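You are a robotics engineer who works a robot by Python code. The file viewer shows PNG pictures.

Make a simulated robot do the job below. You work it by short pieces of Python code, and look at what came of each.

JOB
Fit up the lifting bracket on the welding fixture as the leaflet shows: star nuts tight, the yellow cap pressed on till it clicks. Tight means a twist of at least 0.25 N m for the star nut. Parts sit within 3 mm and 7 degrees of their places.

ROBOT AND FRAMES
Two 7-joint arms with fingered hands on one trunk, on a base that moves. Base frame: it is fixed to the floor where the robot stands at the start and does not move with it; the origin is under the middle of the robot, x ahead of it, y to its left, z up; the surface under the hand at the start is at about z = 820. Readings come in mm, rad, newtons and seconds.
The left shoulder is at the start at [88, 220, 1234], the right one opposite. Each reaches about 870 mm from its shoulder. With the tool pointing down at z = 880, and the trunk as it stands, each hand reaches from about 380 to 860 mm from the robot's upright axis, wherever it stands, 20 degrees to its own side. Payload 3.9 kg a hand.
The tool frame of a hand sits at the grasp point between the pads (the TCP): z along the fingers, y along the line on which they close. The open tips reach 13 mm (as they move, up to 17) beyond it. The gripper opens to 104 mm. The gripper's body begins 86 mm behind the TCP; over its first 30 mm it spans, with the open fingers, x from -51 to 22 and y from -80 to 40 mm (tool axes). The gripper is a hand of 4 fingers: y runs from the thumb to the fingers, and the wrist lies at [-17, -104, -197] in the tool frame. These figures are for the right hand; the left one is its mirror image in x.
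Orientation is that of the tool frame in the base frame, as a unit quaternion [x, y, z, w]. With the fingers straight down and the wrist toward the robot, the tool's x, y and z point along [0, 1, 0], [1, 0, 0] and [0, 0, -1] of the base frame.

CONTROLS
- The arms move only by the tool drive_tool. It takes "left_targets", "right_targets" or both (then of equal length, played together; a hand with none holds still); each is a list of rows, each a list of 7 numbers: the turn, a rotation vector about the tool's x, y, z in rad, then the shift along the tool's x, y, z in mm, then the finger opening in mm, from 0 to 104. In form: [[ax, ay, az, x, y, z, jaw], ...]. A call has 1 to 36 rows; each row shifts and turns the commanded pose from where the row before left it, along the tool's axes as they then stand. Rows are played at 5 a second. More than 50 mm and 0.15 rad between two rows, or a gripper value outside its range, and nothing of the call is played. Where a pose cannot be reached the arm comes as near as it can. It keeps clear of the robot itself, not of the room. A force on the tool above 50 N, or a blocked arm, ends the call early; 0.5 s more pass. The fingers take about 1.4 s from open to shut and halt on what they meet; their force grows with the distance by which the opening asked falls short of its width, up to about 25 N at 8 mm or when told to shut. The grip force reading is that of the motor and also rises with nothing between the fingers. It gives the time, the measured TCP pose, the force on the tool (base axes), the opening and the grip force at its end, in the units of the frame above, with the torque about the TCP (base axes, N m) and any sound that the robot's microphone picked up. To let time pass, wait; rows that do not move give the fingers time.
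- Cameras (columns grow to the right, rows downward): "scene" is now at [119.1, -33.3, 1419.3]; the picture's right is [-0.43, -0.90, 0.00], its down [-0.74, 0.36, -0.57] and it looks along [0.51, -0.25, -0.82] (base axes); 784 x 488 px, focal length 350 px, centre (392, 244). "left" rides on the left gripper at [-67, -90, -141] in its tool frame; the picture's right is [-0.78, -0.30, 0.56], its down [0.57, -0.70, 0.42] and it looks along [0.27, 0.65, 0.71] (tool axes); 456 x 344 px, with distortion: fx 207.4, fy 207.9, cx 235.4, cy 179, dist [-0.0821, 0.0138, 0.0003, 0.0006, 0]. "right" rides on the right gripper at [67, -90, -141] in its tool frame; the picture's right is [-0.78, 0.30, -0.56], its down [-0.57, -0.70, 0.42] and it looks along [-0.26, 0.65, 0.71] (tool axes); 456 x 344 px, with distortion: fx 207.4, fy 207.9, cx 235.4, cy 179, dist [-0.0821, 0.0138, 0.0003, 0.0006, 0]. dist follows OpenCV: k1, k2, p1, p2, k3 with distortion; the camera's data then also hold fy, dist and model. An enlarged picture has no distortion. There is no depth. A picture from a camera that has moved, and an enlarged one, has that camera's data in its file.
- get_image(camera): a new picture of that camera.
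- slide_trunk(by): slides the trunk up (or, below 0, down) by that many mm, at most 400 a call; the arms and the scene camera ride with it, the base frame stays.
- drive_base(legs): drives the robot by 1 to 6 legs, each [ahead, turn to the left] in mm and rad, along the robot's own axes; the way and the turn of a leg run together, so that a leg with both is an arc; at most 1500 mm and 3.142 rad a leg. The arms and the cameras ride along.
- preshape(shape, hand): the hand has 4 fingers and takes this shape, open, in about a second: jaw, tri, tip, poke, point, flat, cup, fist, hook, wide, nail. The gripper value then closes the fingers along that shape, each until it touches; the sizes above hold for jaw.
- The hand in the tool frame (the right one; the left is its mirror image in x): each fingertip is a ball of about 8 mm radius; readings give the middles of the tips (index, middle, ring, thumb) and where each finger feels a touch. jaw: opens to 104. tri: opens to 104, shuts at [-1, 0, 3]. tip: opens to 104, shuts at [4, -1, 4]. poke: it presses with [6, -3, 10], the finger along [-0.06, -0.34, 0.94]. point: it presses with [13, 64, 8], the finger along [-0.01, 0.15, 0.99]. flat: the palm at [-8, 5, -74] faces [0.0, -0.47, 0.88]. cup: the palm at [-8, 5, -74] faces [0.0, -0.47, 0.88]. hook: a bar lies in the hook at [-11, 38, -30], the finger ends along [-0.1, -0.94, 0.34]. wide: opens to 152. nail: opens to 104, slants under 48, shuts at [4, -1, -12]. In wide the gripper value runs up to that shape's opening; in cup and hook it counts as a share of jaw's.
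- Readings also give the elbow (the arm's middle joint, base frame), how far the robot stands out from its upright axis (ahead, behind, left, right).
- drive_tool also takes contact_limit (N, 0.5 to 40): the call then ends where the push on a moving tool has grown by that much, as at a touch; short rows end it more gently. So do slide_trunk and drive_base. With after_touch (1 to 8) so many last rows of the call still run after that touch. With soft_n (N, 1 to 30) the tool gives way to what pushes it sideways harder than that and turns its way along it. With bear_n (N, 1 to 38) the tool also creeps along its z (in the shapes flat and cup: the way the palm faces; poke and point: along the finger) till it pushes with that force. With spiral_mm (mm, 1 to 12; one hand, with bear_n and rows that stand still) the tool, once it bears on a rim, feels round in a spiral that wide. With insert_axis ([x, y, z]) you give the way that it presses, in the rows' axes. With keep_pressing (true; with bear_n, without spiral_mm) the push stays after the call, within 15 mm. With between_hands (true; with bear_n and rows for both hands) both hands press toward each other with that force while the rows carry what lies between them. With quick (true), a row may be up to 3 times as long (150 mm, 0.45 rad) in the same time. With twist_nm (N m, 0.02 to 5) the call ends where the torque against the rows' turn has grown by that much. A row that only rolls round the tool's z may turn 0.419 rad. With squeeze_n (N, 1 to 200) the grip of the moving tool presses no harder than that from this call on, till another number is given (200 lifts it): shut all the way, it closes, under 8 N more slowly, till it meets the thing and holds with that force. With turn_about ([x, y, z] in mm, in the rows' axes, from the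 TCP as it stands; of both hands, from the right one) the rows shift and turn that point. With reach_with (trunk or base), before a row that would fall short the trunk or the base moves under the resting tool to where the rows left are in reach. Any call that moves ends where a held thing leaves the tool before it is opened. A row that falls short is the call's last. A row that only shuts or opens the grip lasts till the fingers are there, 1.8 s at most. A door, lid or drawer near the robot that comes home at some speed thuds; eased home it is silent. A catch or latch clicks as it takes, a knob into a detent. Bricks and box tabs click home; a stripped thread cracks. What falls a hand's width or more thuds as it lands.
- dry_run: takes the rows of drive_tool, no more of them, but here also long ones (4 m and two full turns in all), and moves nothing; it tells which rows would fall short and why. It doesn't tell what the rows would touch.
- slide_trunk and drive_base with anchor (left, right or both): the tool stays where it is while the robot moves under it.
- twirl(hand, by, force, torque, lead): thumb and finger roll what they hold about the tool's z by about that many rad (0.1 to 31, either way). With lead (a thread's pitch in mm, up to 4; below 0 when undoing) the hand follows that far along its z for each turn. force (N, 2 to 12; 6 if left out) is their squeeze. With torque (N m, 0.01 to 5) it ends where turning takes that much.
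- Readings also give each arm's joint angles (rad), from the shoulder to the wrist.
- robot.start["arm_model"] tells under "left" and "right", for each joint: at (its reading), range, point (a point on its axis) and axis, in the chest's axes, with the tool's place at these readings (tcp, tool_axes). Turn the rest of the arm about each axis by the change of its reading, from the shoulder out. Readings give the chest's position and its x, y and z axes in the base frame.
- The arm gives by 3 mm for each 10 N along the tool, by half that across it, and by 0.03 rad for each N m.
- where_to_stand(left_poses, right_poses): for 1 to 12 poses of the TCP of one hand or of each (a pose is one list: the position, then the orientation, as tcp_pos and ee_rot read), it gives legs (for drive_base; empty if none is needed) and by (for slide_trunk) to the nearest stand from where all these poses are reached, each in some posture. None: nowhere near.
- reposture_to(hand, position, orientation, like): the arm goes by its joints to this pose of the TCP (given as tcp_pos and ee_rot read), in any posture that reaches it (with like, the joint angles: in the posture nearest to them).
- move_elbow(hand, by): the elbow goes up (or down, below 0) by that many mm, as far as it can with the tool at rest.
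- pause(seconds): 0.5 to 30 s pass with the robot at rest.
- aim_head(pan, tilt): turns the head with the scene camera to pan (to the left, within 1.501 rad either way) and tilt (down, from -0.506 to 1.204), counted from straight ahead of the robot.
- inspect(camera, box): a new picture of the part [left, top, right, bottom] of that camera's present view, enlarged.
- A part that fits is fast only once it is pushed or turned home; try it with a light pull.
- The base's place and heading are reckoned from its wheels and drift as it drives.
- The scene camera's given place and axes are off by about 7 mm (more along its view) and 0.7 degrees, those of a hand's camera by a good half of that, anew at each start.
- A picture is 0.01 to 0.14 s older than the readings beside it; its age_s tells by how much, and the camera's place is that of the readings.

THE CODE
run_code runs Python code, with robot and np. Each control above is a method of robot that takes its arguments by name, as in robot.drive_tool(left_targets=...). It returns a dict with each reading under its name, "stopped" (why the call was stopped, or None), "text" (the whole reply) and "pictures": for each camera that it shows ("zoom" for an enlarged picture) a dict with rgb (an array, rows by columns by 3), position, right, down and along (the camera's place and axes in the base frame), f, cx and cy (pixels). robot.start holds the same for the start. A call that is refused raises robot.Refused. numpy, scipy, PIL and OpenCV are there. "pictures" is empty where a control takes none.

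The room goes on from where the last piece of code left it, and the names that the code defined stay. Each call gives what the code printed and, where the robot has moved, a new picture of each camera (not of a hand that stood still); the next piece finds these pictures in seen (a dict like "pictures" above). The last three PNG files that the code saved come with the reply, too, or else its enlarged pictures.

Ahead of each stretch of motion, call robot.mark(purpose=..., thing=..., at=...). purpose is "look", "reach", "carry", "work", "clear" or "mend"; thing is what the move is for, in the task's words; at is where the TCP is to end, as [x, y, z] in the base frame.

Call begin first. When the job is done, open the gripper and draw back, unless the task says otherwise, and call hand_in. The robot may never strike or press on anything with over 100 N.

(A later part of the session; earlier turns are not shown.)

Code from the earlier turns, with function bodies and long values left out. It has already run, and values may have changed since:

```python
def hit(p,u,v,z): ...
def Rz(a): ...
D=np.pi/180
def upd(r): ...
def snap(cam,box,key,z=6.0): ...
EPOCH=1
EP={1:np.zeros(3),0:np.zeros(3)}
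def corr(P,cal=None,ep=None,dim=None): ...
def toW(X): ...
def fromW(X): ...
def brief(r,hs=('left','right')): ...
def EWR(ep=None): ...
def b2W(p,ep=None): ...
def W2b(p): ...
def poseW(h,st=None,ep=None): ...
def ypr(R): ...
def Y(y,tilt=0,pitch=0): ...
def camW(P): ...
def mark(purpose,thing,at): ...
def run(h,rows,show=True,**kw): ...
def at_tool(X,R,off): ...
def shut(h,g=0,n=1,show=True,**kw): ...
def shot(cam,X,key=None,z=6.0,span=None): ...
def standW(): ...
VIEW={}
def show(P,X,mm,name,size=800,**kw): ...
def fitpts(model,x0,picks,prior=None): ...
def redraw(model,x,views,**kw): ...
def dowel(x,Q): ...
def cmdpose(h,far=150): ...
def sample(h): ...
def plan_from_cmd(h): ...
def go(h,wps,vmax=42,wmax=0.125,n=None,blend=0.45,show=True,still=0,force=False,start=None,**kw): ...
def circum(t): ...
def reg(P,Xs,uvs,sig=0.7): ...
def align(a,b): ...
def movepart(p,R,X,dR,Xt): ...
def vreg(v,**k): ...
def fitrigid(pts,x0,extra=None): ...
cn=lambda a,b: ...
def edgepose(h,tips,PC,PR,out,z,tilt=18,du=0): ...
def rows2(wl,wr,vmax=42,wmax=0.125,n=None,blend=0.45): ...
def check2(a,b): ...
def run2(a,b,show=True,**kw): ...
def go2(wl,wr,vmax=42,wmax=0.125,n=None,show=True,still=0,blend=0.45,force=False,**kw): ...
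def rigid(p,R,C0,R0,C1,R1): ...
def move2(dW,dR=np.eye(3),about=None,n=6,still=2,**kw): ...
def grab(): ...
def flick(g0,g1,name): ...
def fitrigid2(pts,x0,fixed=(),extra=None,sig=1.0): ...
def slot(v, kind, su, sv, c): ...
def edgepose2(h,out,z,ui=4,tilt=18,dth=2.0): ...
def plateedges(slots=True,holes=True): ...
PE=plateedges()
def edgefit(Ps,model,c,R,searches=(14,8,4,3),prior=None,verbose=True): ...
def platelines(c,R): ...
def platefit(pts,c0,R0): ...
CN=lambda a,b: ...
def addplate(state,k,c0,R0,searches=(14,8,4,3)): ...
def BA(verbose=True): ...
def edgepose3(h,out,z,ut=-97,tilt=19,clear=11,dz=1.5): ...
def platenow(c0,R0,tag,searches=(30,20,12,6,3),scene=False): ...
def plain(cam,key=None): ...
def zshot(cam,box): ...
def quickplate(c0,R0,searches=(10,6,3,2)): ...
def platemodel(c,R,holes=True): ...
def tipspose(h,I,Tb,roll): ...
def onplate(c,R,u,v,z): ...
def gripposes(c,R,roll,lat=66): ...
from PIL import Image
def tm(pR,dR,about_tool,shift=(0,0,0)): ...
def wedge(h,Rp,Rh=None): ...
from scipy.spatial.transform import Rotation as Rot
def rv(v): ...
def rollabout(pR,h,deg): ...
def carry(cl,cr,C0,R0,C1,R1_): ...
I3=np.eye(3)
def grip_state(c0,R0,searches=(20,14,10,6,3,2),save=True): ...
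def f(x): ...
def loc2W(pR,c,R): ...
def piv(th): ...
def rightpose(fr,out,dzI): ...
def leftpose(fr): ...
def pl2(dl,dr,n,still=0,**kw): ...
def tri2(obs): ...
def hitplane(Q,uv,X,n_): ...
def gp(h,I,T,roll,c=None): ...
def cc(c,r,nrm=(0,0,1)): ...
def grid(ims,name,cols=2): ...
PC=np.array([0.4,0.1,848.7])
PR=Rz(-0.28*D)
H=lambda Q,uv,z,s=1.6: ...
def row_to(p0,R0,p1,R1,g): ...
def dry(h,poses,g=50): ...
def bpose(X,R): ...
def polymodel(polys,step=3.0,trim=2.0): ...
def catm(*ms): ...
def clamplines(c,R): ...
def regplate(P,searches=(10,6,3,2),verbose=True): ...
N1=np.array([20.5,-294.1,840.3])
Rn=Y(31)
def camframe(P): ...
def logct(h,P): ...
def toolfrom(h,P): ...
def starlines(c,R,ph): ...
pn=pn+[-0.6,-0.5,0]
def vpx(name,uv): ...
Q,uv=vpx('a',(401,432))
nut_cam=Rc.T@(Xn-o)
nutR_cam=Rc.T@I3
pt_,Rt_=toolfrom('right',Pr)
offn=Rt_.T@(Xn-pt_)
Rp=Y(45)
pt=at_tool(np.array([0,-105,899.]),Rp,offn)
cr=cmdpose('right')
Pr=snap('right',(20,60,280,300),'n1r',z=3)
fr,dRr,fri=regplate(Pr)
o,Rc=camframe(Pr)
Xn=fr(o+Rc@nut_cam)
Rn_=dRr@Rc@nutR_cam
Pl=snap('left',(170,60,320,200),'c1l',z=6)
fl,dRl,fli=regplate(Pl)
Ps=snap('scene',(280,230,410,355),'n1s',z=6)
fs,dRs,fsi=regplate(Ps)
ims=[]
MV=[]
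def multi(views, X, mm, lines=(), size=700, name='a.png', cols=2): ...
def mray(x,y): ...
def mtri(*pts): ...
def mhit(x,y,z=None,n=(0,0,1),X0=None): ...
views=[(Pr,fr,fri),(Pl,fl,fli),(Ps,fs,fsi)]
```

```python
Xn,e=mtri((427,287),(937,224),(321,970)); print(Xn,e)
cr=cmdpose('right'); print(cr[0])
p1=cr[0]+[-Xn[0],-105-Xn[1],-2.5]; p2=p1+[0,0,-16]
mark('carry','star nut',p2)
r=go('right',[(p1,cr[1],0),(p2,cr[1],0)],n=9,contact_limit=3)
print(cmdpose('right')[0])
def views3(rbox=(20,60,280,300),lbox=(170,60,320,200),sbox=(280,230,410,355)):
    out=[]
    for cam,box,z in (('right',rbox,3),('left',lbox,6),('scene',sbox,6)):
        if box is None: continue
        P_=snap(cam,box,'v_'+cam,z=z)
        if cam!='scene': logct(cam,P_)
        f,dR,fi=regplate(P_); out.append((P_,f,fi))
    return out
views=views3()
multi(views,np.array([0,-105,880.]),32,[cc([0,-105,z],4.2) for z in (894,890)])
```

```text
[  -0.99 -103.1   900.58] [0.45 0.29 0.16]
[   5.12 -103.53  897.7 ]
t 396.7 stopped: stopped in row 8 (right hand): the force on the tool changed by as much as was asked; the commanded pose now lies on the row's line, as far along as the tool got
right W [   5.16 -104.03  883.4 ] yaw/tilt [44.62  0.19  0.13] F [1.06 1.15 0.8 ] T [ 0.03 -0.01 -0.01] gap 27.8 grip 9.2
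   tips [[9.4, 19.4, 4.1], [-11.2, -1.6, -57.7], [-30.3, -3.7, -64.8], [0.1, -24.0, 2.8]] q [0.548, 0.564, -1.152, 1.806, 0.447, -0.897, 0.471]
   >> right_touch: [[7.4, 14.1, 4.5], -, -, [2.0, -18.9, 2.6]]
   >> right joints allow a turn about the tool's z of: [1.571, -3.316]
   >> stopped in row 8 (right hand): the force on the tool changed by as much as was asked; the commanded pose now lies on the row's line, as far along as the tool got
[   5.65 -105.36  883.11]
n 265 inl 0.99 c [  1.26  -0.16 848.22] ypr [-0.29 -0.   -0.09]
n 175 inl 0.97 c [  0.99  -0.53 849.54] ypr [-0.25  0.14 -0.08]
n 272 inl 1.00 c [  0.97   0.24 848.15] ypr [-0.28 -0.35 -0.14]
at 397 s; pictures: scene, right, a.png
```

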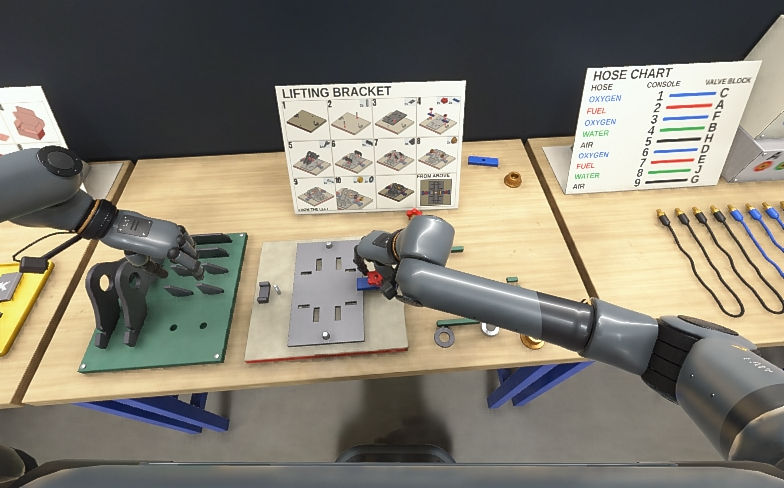

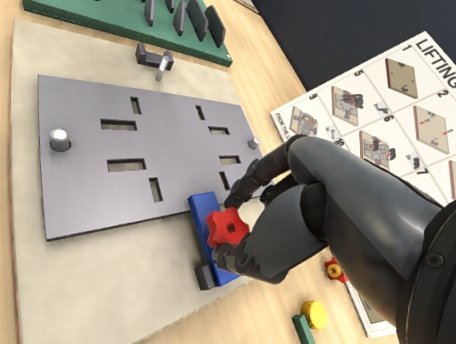

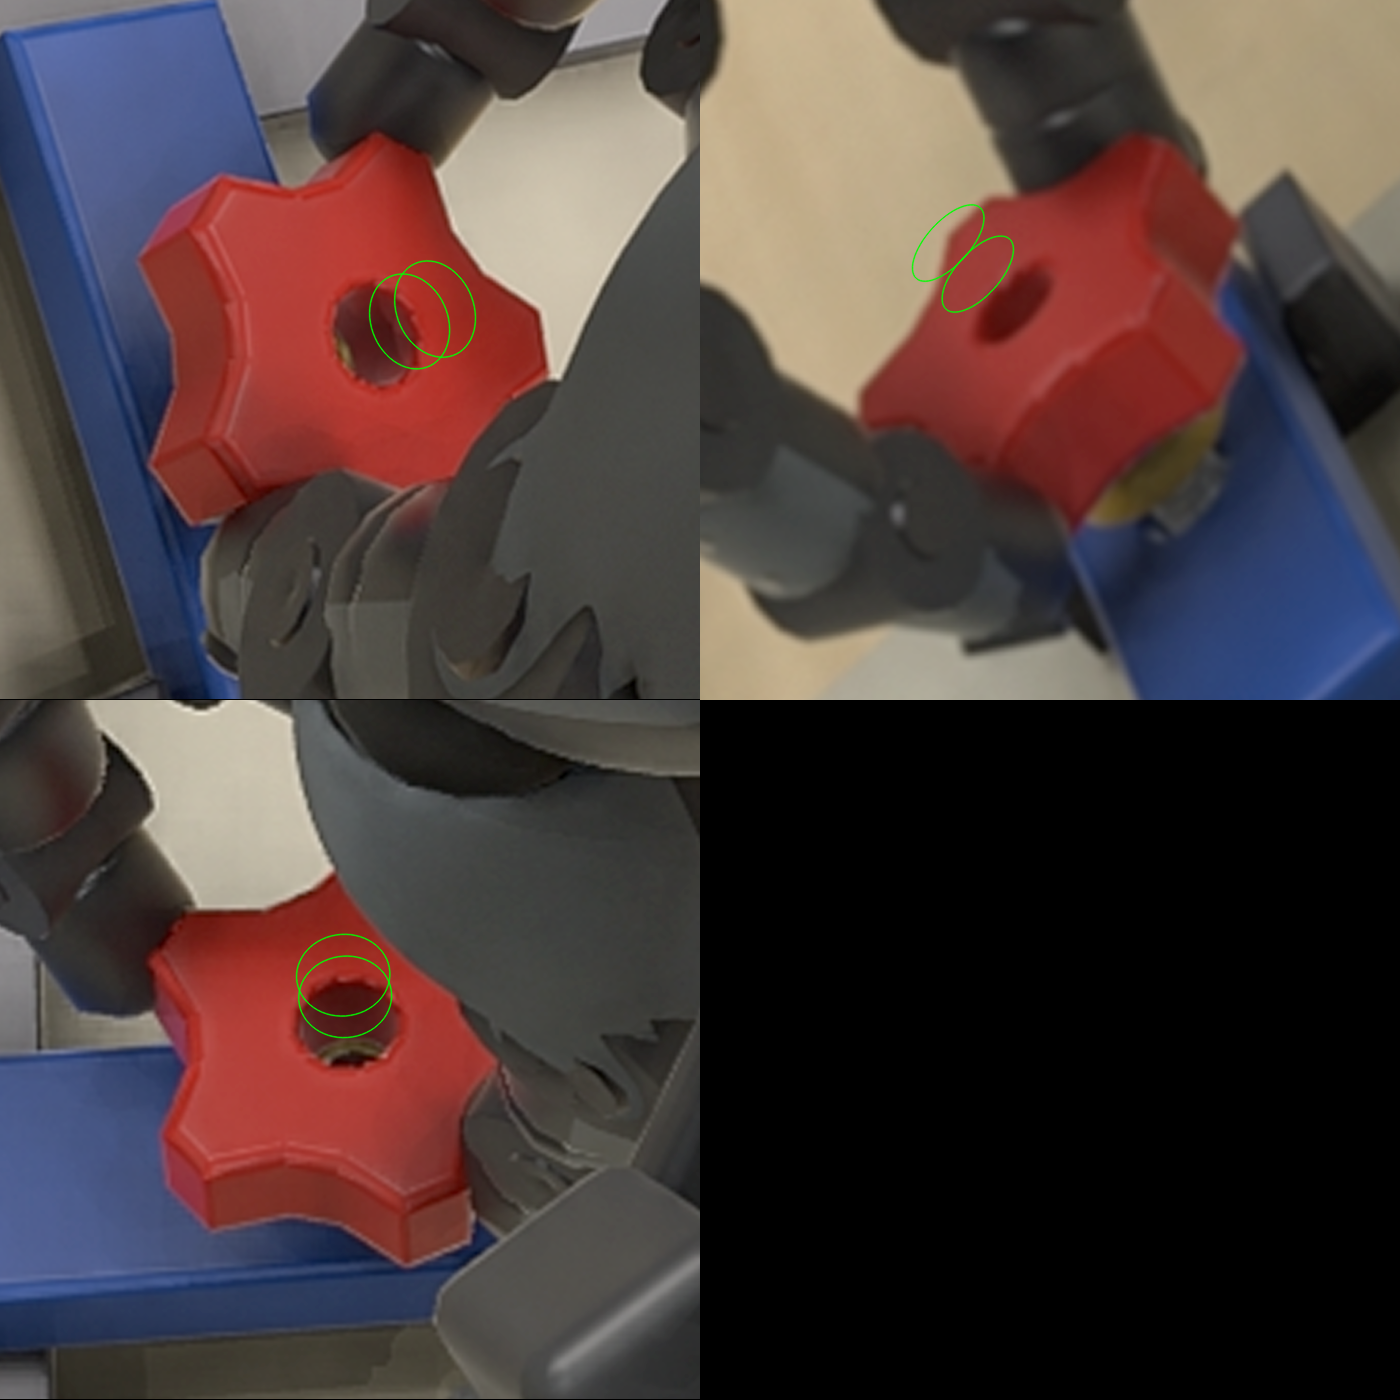

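```python
print(mtri((376,333),(1014,305),(349,1024)))
mark('work','star nut',[5,-105,879])
r=robot.twirl(hand='right',by=7,force=6,torque=0.35,lead=1.25); upd(r); brief(r,('right',)); print([l for l in r['text'].split('\n') if not l.startswith(('left','right','chest','head','trunk','robot','stands'))])
views=views3()
multi(views,np.array([0,-105,880.]),32,[cc([0,-105,z],4.2) for z in (885,880.7)])
```

```text
(array([  -0.48, -104.93,  885.54]), array([0.25, 0.03, 0.23]))
t 426.4 stopped: None
right W [   0.85 -109.3   884.5 ] yaw/tilt [ 3.13  0.25 -0.04] F [-0.15 -1.02 -0.1 ] T [-0.    0.01 -0.03] gap 39.2 grip 0.1
   tips [[9.0, 25.9, 4.0], [-10.5, -3.7, -46.9], [-29.8, -7.0, -54.7], [0.2, -28.8, 2.0]] q [0.157, 0.129, -0.894, 1.705, -0.281, -1.257, 0.873]
   >> left_mean force: [0.15, -0.02, 0.17]
   >> right_mean force: [-0.59, -0.27, -0.18]
   >> fingers rolled: 6.999
   >> strokes: 3
['time: 426.4', 'fingers rolled: 6.999', 'strokes: 3']
n 210 inl 1.00 c [  0.44  -0.14 848.07] ypr [-0.22 -0.07  0.16]
n 177 inl 0.95 c [  1.1   -0.66 849.4 ] ypr [-0.24  0.13 -0.08]
n 257 inl 1.00 c [  1.33   0.28 847.65] ypr [-0.28 -0.42 -0.09]
at 426 s; pictures: scene, right, a.png
```

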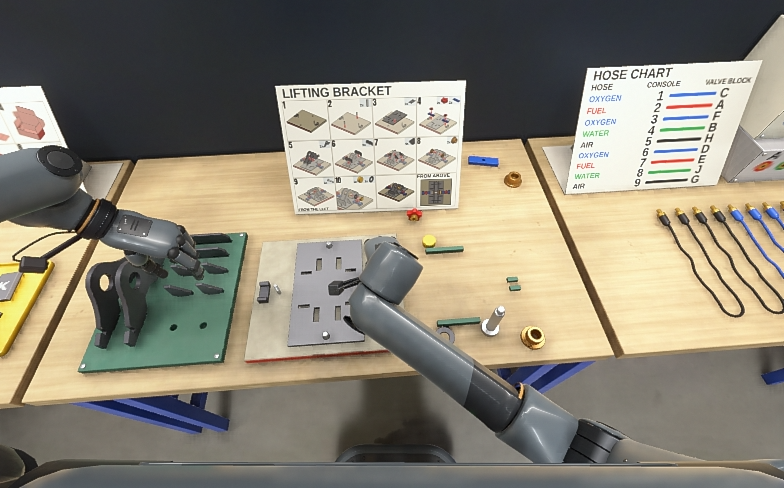

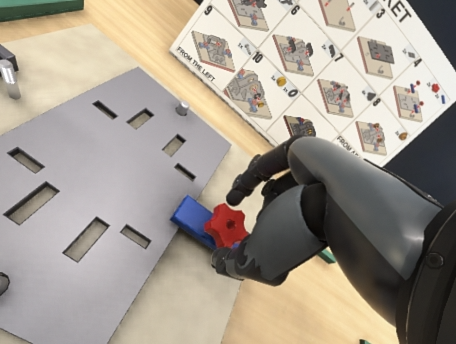

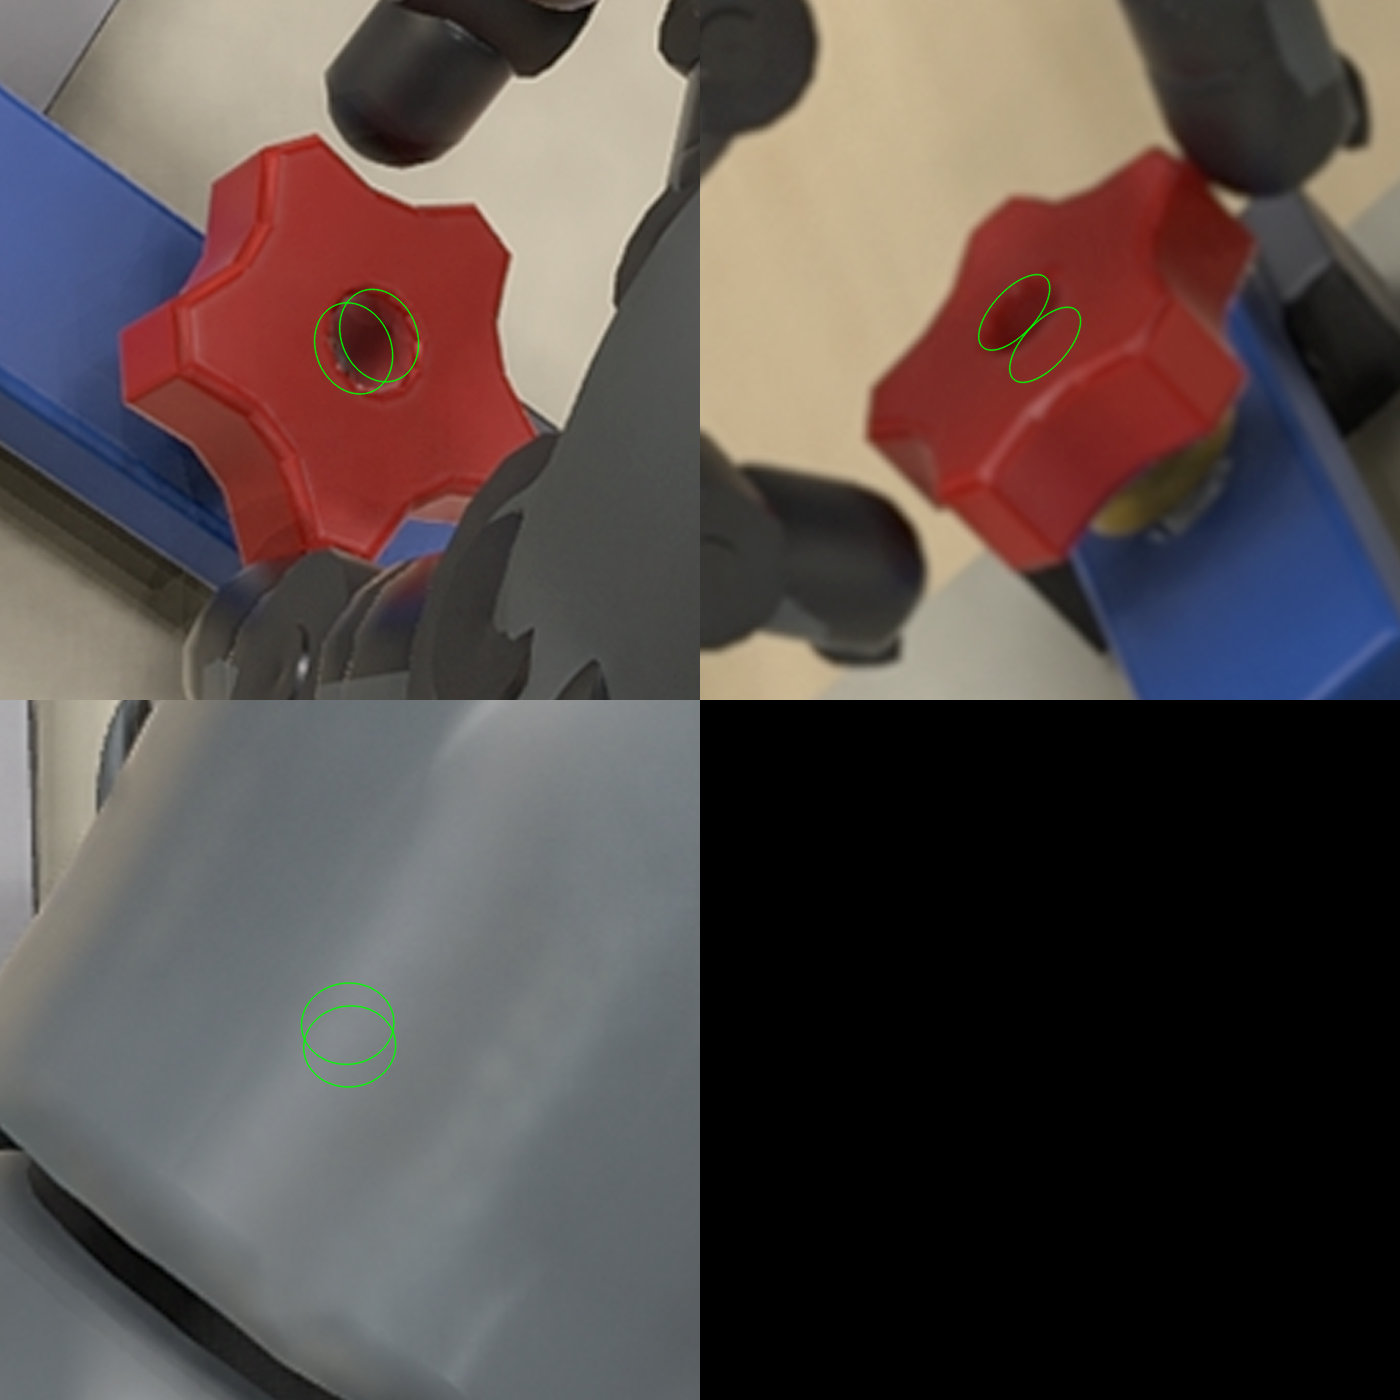

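```python
r=robot.twirl(hand='right',by=26,force=8,torque=0.35,lead=1.25); upd(r); brief(r,('right',)); print([l for l in r['text'].split('\n') if not l.startswith(('left','right','chest','head','trunk','robot','stands'))])
views=views3()
multi(views,np.array([0,-105,878.]),32,[cc([0,-105,z],4.2) for z in (880.7,)])
```

```text
t 488.6 stopped: None
right W [  -1.39 -107.91  883.2 ] yaw/tilt [-7.36  0.92 -0.02] F [ 0.2  -0.24 -0.8 ] T [ 0.    0.   -0.01] gap 41.2 grip 0.0
   tips [[9.0, 25.9, 4.0], [-10.9, -3.5, -45.8], [-30.0, -7.2, -53.9], [-0.3, -29.2, 2.2]] q [0.038, -0.066, -0.798, 1.628, -0.508, -1.274, 0.908]
   >> left_mean force: [-0.08, -0.14, -0.02]
   >> right_mean force: [-0.32, 0.14, -0.03]
   >> fingers rolled: 12.741
   >> strokes: 7
['time: 488.6', 'fingers rolled: 12.741', 'strokes: 7']
n 198 inl 0.99 c [ -0.03  -0.92 848.9 ] ypr [-0.19 -0.09  0.12]
n 174 inl 0.96 c [  1.14  -0.63 849.44] ypr [-0.25  0.11 -0.08]
n 217 inl 0.99 c [  1.54   0.38 847.19] ypr [-0.31 -0.5  -0.04]
at 489 s; pictures: scene, right, a.png
```

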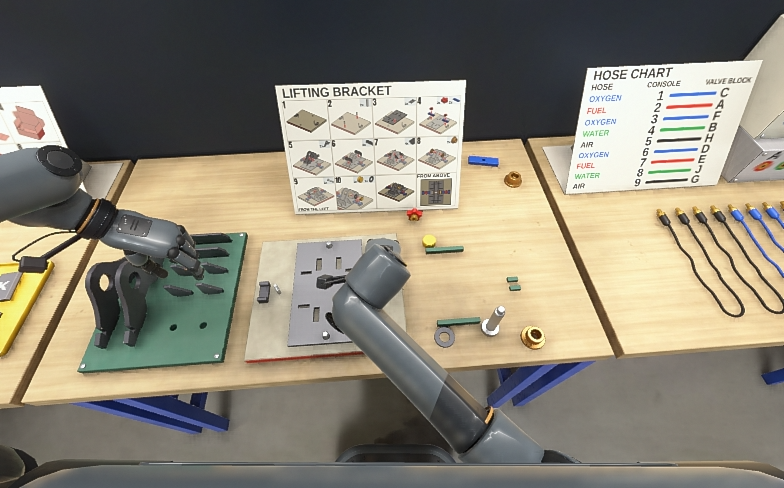

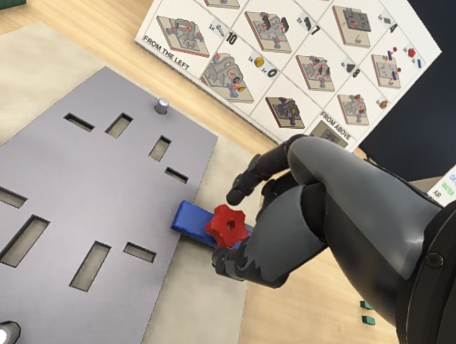

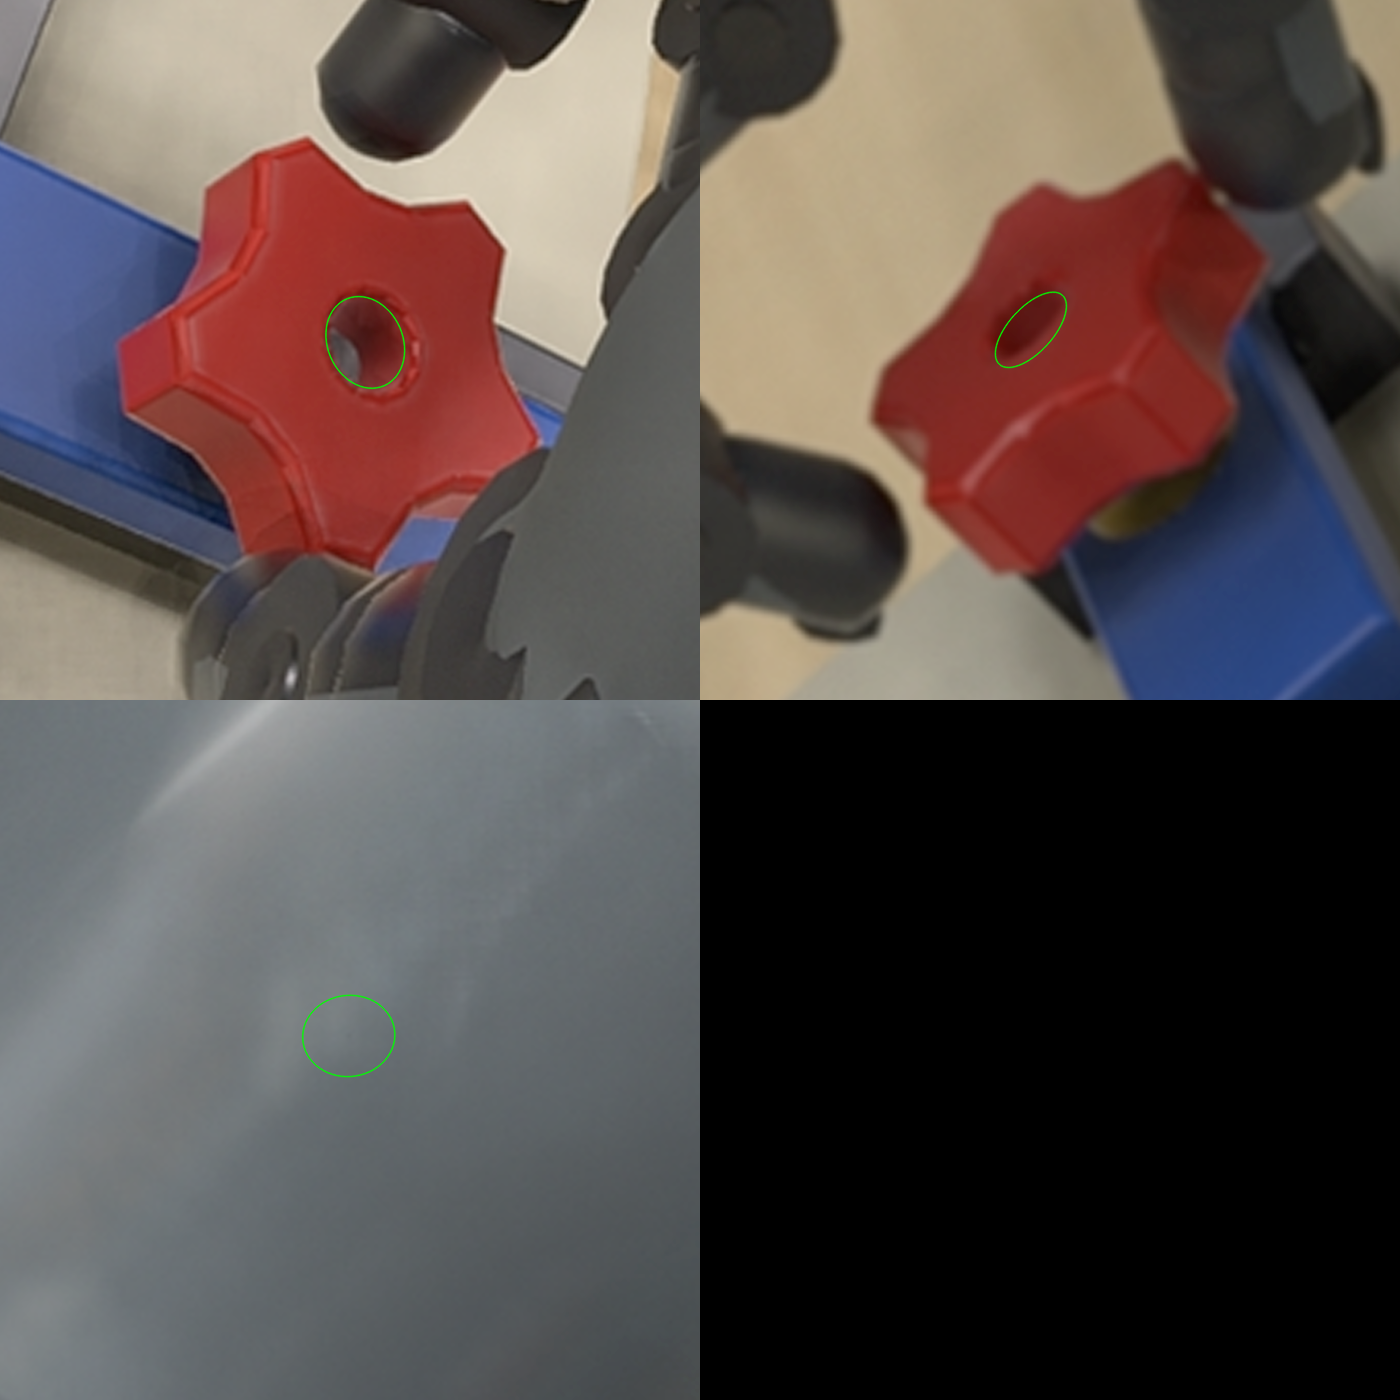

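```python
print(r['text']); print({k:v for k,v in r.items() if k not in ('text','pictures') and not k.startswith(('left','right','chest'))})
print(mtri((373,343),(1027,321)), cmdpose('right')[0])
```

```text
time: 488.6
left_tcp_pos: [563.4, 10.0, 965.6]
left_ee_rot: [0.984, -0.179, 0.002, 0.001]
left_force: [1.0, 0.1, 0.1]
left_mean force: [-0.08, -0.14, -0.02]
left_ft_torque: [0.03, -0.02, -0.02]
left_finger_gap: 50.0
left_grip_force: 0.0
left_shape: tip
left_fingertips: [[-10.2, 32.3, 4.8], [10.1, -3.7, -45.7], [29.4, -6.6, -54.1], [0.1, -34.6, 3.3]]
left_joint angles: [0.604, 1.625, -0.998, 1.728, 2.328, -1.019, -1.578]
left_elbow: [341.5, 235.3, 1342.3]
right_tcp_pos: [442.9, -327.3, 883.2]
right_ee_rot: [0.858, 0.514, 0.007, -0.004]
right_force: [0.1, -0.3, -0.8]
right_mean force: [-0.32, 0.14, -0.03]
right_ft_torque: [0.0, 0.0, -0.01]
right_finger_gap: 41.2
right_grip_force: 0.0
right_shape: tip
right_fingertips: [[9.0, 25.9, 4.0], [-10.9, -3.5, -45.8], [-30.0, -7.2, -53.9], [-0.3, -29.2, 2.2]]
right_joint angles: [0.038, -0.066, -0.798, 1.628, -0.508, -1.274, 0.908]
right_elbow: [9.8, -365.1, 1036.3]
trunk travel left (down, up): [-775.0, 165.0]
robot x, y, heading: [-6.3, -160.7, -0.442]
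stands out: [533.0, 237.0, 568.0, 287.0]
chest position: [-6.3, -158.3, 1320.8]
chest axes: [[0.9046, -0.4262, -0.0001], [0.4262, 0.9046, -0.0003], [0.0002, 0.0002, 1.0]]
head pan, tilt: [0.002, 0.965]
fingers rolled: 12.741
strokes: 7
{'stopped': None, 'time': 488.6, 'trunk travel left (down, up)': [-775.0, 165.0], 'robot x, y, heading': [-6.3, -160.7, -0.442], 'stands out': [533.0, 237.0, 568.0, 287.0], 'head pan, tilt': [0.002, 0.965], 'fingers rolled': 12.741, 'strokes': 7}
(array([  -0.2 , -105.37,  881.41]), array([0.05, 0.05])) [   0.   -107.41  883.61]
at 489 s; pictures: scene
```

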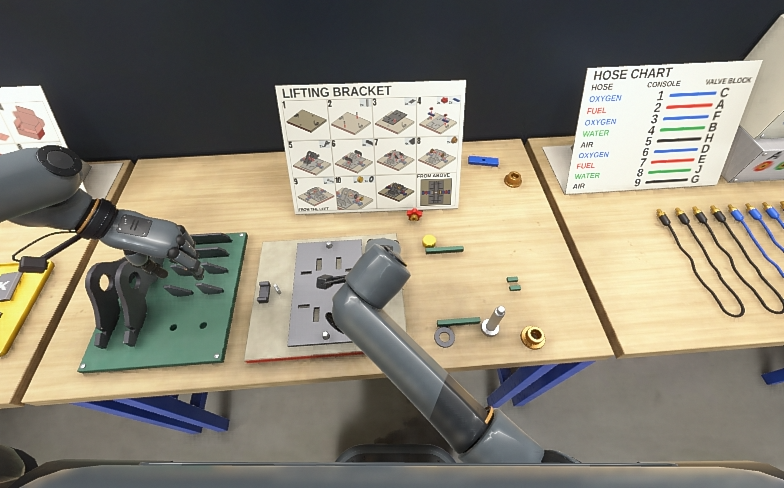

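```python
cr=cmdpose('right')
r=go('right',[(cr[0]+[1.5,-0.5,-3.5],cr[1],41)],n=2,show=False)
r=robot.twirl(hand='right',by=12,force=12,torque=0.35,lead=1.25); upd(r); brief(r,('right',)); print([l for l in r['text'].split('\n') if not l.startswith(('left','right','chest','head','trunk','robot','stands'))])
views=views3(sbox=None)
multi(views,np.array([0,-105,878.]),32,[cc([0,-105,z],4.2) for z in (880.7,)])
```

```text
t 540.1 stopped: the twist at the wrist rose to the torque asked for
right W [  -4.5  -107.91  877.  ] yaw/tilt [114.11   0.21  -0.81] F [-0.43 -0.27 -0.3 ] T [0.06 0.03 0.02] gap 41.9 grip 0.0
   tips [[8.6, 28.3, 4.0], [-10.6, -3.0, -44.4], [-30.0, -7.2, -53.9], [-0.3, -29.7, 3.5]] q [0.696, 0.375, -0.906, 1.442, 1.382, -1.318, -1.203]
   >> left_mean force: [0.19, -0.18, 0.1]
   >> right_mean force: [-0.23, -0.32, -0.19]
   >> fingers rolled: 7.627
   >> strokes: 5
   >> stopped: the twist at the wrist rose to the torque asked for
['time: 540.1', 'fingers rolled: 7.627', 'strokes: 5', 'stopped: the twist at the wrist rose to the torque asked for']
n 113 inl 0.96 c [  0.87  -0.12 848.35] ypr [-0.28  0.11 -0.33]
n 177 inl 0.98 c [  1.07  -0.5  849.55] ypr [-0.24  0.12 -0.07]
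at 540 s; pictures: scene, right, a.png
```

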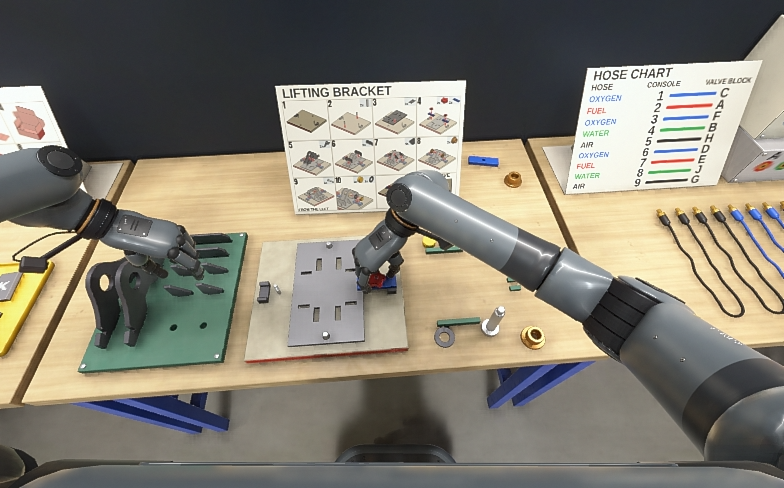

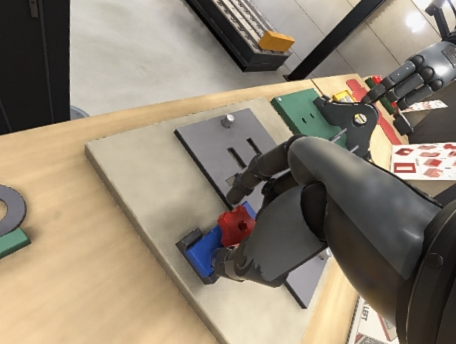

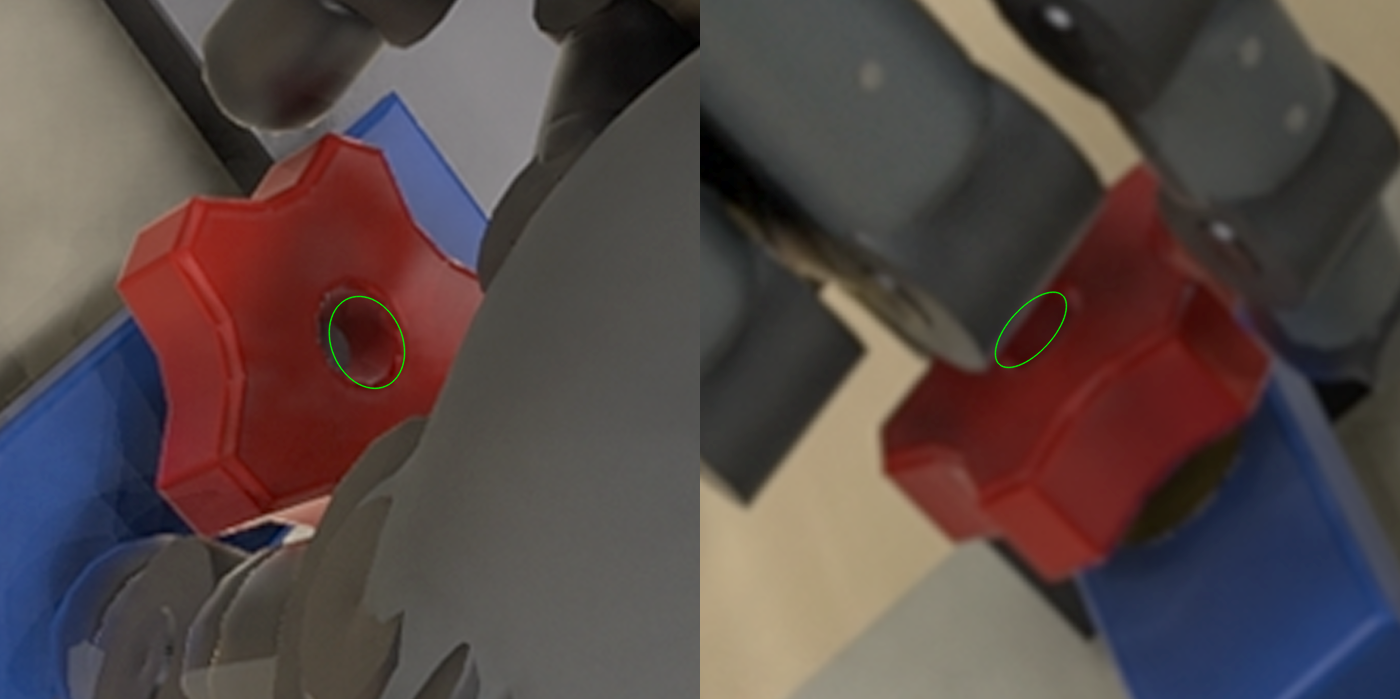

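```python
c=mhit(361,334,880.7); print(c)
for uv in [(330,137),(383,152),(196,200),(180,242),(222,455),(275,505)]:
    d=mhit(*uv,880.7)-c; print(np.round(np.hypot(d[0],d[1]),1),np.round(np.degrees(np.arctan2(d[1],d[0])),1))
print(cmdpose('right')[0],ypr(cmdpose('right')[1]),toolfrom('right',views[0][0])[0],views[0][1](toolfrom('right',views[0][0])[0]))
```

```text
[  -0.92 -105.05  880.7 ]
18.9 144.0
18.9 125.1
19.8 -162.0
19.8 -148.9
19.7 -93.5
18.9 -74.9
[  -4.57 -109.63  877.99] [114.18   0.27  -0.63] [  -4.74 -108.48  877.32] [  -5.27 -108.43  877.05]
at 540 s; pictures: scene
```

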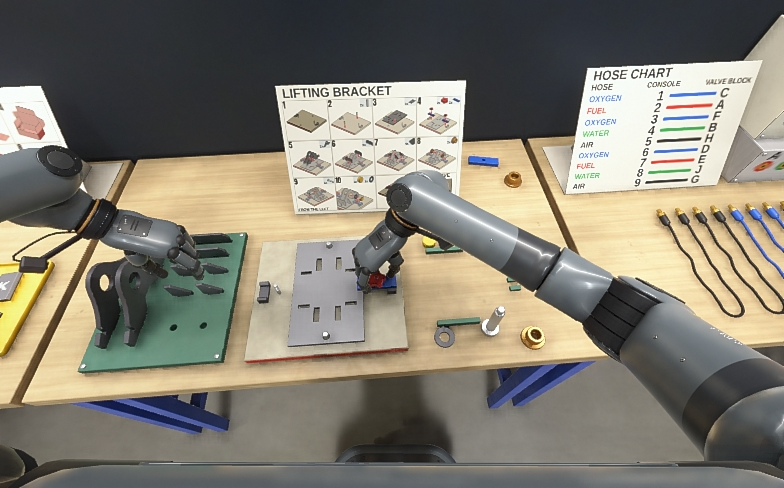

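```python
def twist(h,ax,ang,n,g=0,**kw):
    # clockwise from above by ang about the vertical through ax
    p,R=cmdpose(h)[:2]; ax=np.array([ax[0],ax[1],p[2]],float)
    ps=[(p,R)]+[(ax+Rz(-ang*k/n)@(p-ax),Rz(-ang*k/n)@R) for k in range(1,n+1)]
    rows=[[float(x) for x in row_to(*ps[i],*ps[i+1],g)] for i in range(n)]
    return run(h,rows,**kw)
def nuttorque(h,ax,r):
    Rw=EWR().T; F=Rw@np.array(r[h+'_mean force'] if h+'_mean force' in r else r[h+'_force']); T=Rw@np.array(r[h+'_ft_torque'])
    d=(poseW(h)[0]-np.array([ax[0],ax[1],0]))/1000
    return T[2]+d[0]*F[1]-d[1]*F[0]
Rn=Y(123.5); pn=at_tool(np.array([-0.3,-105,875.7]),Rn,np.array([4,-2,3.8])); pn[2]=879.3
mark('work','star nut',pn)
r=go('right',[(pn,Rn,48)],n=4,show=False)
r=shut('right',0,n=6,squeeze_n=25)
print('torque',nuttorque('right',(0,-105),r))
r=twist('right',(0,-105),0.6,16,twist_nm=0.35)
print('torque',nuttorque('right',(0,-105),r))
views=views3(sbox=None)
multi(views,np.array([0,-105,878.]),32,starlines(np.array([-0.5,-105,880.7]),I3,61.5)[:2])
```

```text
t 543.9 stopped: None
right W [   0.79 -100.13  878.6 ] yaw/tilt [123.19  -0.13  -0.1 ] F [-0.86 -0.54 -0.2 ] T [ 0.05  0.03 -0.15] gap 25.7 grip 24.5
   tips [[9.3, 21.5, 3.8], [-11.2, -2.7, -56.7], [-30.1, -4.7, -63.9], [-0.8, -22.9, 2.8]] q [0.775, 0.311, -0.929, 1.328, 1.428, -1.393, -1.349]
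   >> left_mean force: [0.01, 0.1, 0.12]
   >> right_mean force: [-1.13, 0.18, -0.24]
   >> right_touch: [[7.9, 15.9, 4.0], -, -, [-1.3, -17.3, 3.5]]
   >> right joints allow a turn about the tool's z of: [2.443, -2.094]
torque -0.14472471566285858
t 546.0 stopped: stopped in row 8 (right hand): the torque grew by the amount asked; the commanded pose is now the measured one
right W [   0.1  -101.99  879.8 ] yaw/tilt [109.87   0.12  -0.46] F [-2.61 -0.46 -0.5 ] T [0.02 0.04 0.35] gap 24.5 grip 25.3
   tips [[9.3, 20.6, 4.0], [-11.1, -2.4, -57.4], [-29.9, -5.2, -64.1], [-4.6, -21.8, 1.8]] q [0.688, 0.365, -0.902, 1.454, 1.342, -1.281, -1.126]
   >> right_touch: [[6.7, 15.2, 4.5], -, -, [-3.2, -17.4, 2.0]]
   >> right joints allow a turn about the tool's z of: [2.269, -2.269]
   >> stopped in row 8 (right hand): the torque grew by the amount asked; the commanded pose is now the measured one
torque 0.3577994138745255
n 129 inl 0.98 c [  1.02   0.15 850.2 ] ypr [-0.21  0.02 -0.21]
n 178 inl 0.95 c [  1.05  -0.66 849.45] ypr [-0.24  0.15 -0.11]
at 546 s; pictures: scene, right, a.png
```

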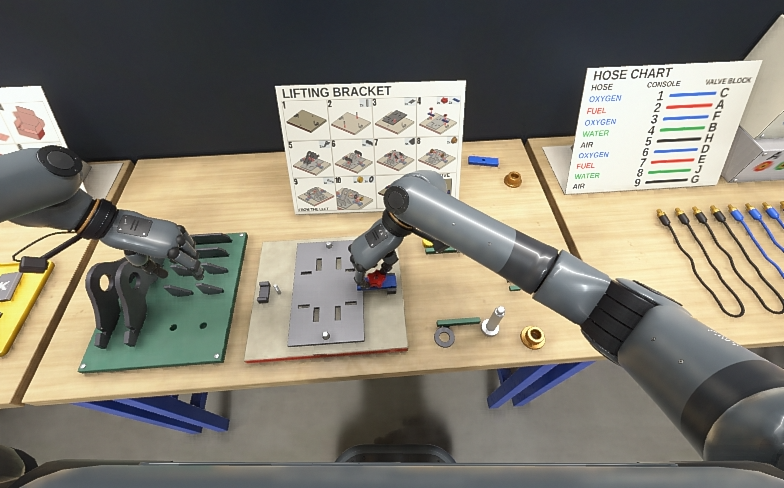

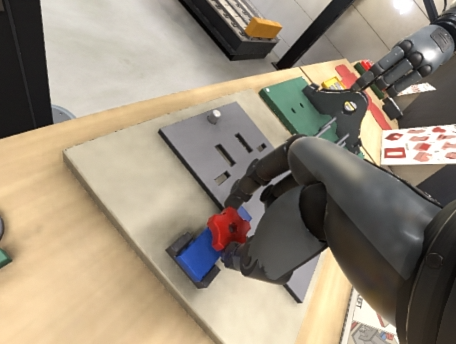

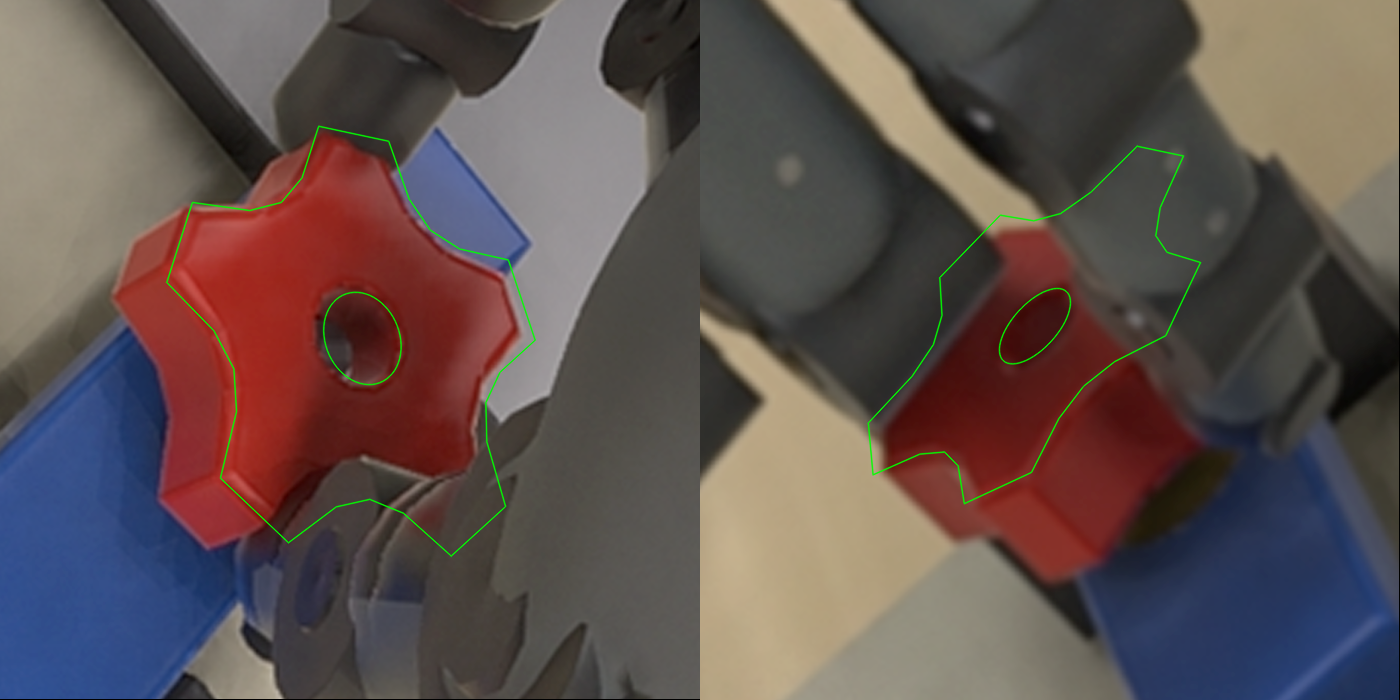

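```python
cr=cmdpose('right')
mark('clear','star nut',cr[0]+[0,0,50])
r=go('right',[(cr[0],cr[1],56)],n=3,show=False)
mark('reach','blue clamp',[215,-440,940])
r=go('right',[(cr[0]+[0,0,45],cr[1],60),(np.array([70,-280,950.]),Y(55),70),(np.array([215,-445,940.]),Y(-8,5),80)])
print(EP,EPOCH); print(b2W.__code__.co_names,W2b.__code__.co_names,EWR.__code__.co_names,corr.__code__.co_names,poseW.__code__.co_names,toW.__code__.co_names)
import dis
dis.dis(b2W)
```

```text
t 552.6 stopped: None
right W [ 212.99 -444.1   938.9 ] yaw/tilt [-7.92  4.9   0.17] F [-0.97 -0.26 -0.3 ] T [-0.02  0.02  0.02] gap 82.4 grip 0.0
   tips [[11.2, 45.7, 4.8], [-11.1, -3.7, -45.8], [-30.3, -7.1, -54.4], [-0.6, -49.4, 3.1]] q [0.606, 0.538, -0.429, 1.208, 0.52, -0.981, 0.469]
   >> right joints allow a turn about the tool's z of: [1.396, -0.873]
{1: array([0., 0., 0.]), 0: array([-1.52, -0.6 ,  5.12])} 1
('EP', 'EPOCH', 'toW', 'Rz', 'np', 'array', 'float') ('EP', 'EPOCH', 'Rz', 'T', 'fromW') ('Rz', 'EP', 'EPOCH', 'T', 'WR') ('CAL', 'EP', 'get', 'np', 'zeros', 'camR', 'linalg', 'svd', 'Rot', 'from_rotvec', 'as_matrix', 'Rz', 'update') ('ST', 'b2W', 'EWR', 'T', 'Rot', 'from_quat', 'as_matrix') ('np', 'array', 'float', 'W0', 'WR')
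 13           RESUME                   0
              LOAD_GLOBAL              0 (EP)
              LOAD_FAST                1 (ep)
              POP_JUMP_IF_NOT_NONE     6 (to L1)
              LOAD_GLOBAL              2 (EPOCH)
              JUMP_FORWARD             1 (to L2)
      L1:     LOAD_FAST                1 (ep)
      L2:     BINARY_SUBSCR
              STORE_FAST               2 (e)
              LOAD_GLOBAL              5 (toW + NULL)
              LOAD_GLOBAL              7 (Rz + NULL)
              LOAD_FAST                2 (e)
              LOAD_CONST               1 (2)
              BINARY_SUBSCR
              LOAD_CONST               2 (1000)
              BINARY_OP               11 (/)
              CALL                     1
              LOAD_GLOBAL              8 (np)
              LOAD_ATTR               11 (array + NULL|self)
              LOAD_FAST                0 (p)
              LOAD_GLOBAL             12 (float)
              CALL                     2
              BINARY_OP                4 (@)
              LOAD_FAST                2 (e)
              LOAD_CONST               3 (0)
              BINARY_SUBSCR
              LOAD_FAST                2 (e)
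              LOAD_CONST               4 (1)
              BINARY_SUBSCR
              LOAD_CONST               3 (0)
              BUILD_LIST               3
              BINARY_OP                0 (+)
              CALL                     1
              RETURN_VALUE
at 553 s; pictures: scene, right
```

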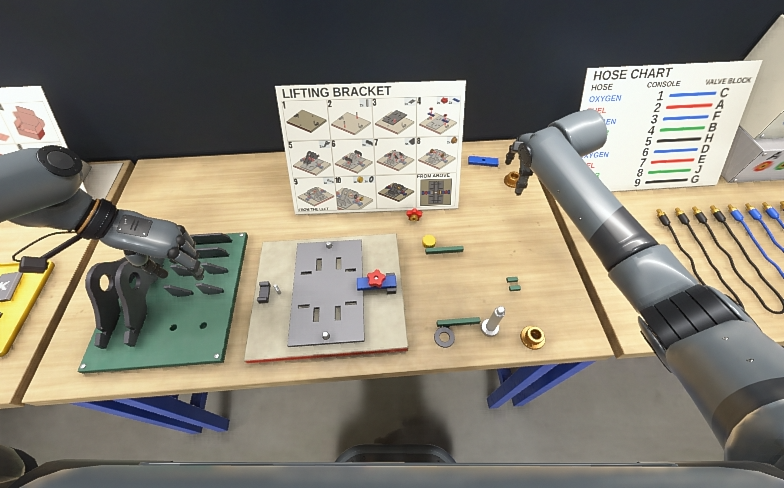

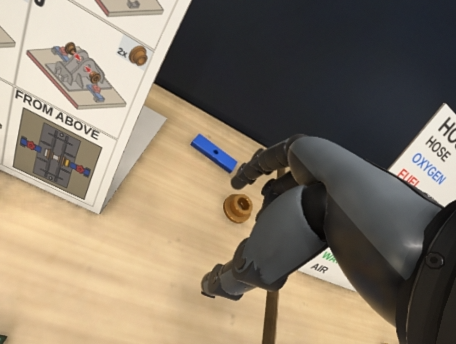

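```python
mark('reach','blue clamp',[384.7,-430,836])
r=robot.slide_trunk(by=-115,anchor='both'); upd(r); brief(r)
if r['stopped'] is None:
    r=robot.drive_base(legs=[[0,0.6]],anchor='both'); upd(r); brief(r); print(r['robot x, y, heading'],r['chest position'])
    EP[2]=EP[1].copy(); EPOCH=2
```

```text
t 555.0 stopped: None
left W [ -8.26 249.96 965.8 ] yaw/tilt [-89.83   0.25  -0.07] F [-0.19 -0.07  0.2 ] T [-0.    0.01  0.  ] gap 50.0 grip 0.0
   tips [[-10.2, 32.3, 4.8], [10.1, -3.7, -45.7], [29.4, -6.6, -54.1], [0.1, -34.6, 3.3]] q [0.703, 1.824, -0.899, 1.836, 2.449, -1.166, -1.477]
right W [ 215.37 -444.16  939.1 ] yaw/tilt [-7.82  4.74  0.12] F [-0.84  0.53  0.5 ] T [-0.01 -0.   -0.02] gap 82.4 grip 0.0
   tips [[11.2, 45.7, 4.8], [-11.1, -3.7, -45.8], [-30.3, -7.1, -54.4], [-0.6, -49.4, 3.1]] q [0.681, 0.628, -0.358, 1.407, 0.593, -1.239, 0.492]
t 560.6 stopped: None
left W [ -7.62 247.42 966.4 ] yaw/tilt [-89.94  -0.15   0.2 ] F [-0.1  -0.57 -0.6 ] T [-0.02  0.    0.01] gap 50.0 grip 0.1
   tips [[-10.2, 32.3, 4.8], [10.1, -3.7, -45.7], [29.4, -6.6, -54.1], [0.1, -34.6, 3.3]] q [1.23, 0.731, -1.018, 1.295, 2.0, -1.496, -1.33]
right W [ 212.87 -448.    939.4 ] yaw/tilt [-8.22  5.23 -0.15] F [-0.04  0.09  0.  ] T [-0.01  0.01 -0.04] gap 82.4 grip 0.0
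   tips [[11.2, 45.7, 4.8], [-11.1, -3.7, -45.8], [-30.3, -7.1, -54.4], [-0.6, -49.4, 3.1]] q [-0.262, 0.878, 0.515, 1.815, 0.735, -1.257, 0.492]
[-6.8, -159.1, 0.155] [-6.9, -157.9, 1208.0]
at 561 s; pictures: scene
```

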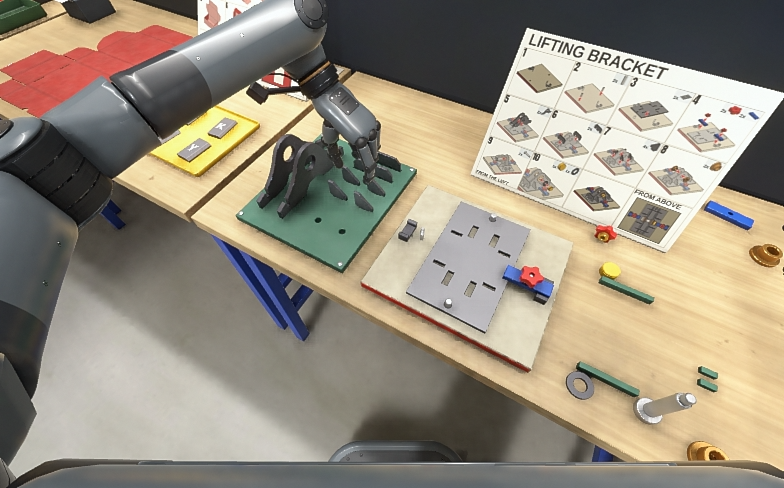

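```python
def ep_update(c,R,verbose=True):
    # current frame sees the plate at (c,R); fold the planar error into EP[EPOCH]
    yaw=np.arctan2(R[1,0],R[0,0]); dth=np.arctan2(PR[1,0],PR[0,0])-yaw
    pb=W2b(np.array(c,float)); e=EP[EPOCH].copy(); e[2]+=dth*1000
    tgt=fromW(np.array([PC[0],PC[1],c[2]])); e[:2]=(tgt-Rz(e[2]/1000)@pb)[:2]
    EP[EPOCH]=e
    if verbose: print('EP',e)
Ps=snap('scene',(395,190,560,340),'v_scene',z=6); cs,Rs=edgefit([Ps],PE,PC,PR,(30,20,10,6,3,2))[:2]
Pl=snap('left',(170,60,320,200),'v_left',z=6); cl_,Rl_=edgefit([Pl],PE,cs,Rs,(20,10,6,3,2))[:2]
ep_update((cs+cl_)/2-[0.7,-0.2,0],Rot.from_matrix([Rs,Rl_]).mean().as_matrix())
Pr=shot('right',[385,-430,832],'c2r',z=5); logct('right',Pr)
C2=np.array([384.7,-429.8,832.3])
show(Pr,C2,60,'a.png',lines=clamplines(C2,Rz(78.3*D)))
print(standW())
```

```text
n 275 inl 0.99 c [  0.84   2.08 847.74] ypr [-0.06 -0.25  0.01]
n 181 inl 0.94 c [ -0.25   2.59 848.39] ypr [-0.04  0.13  0.02]
EP [ 0.8  -0.6  -4.06]
((np.float64(-481.6786449153662), np.float64(-109.66997572660917), np.float64(0.5147155386536109)), np.float64(1208.0))
at 561 s; pictures: a.png
```

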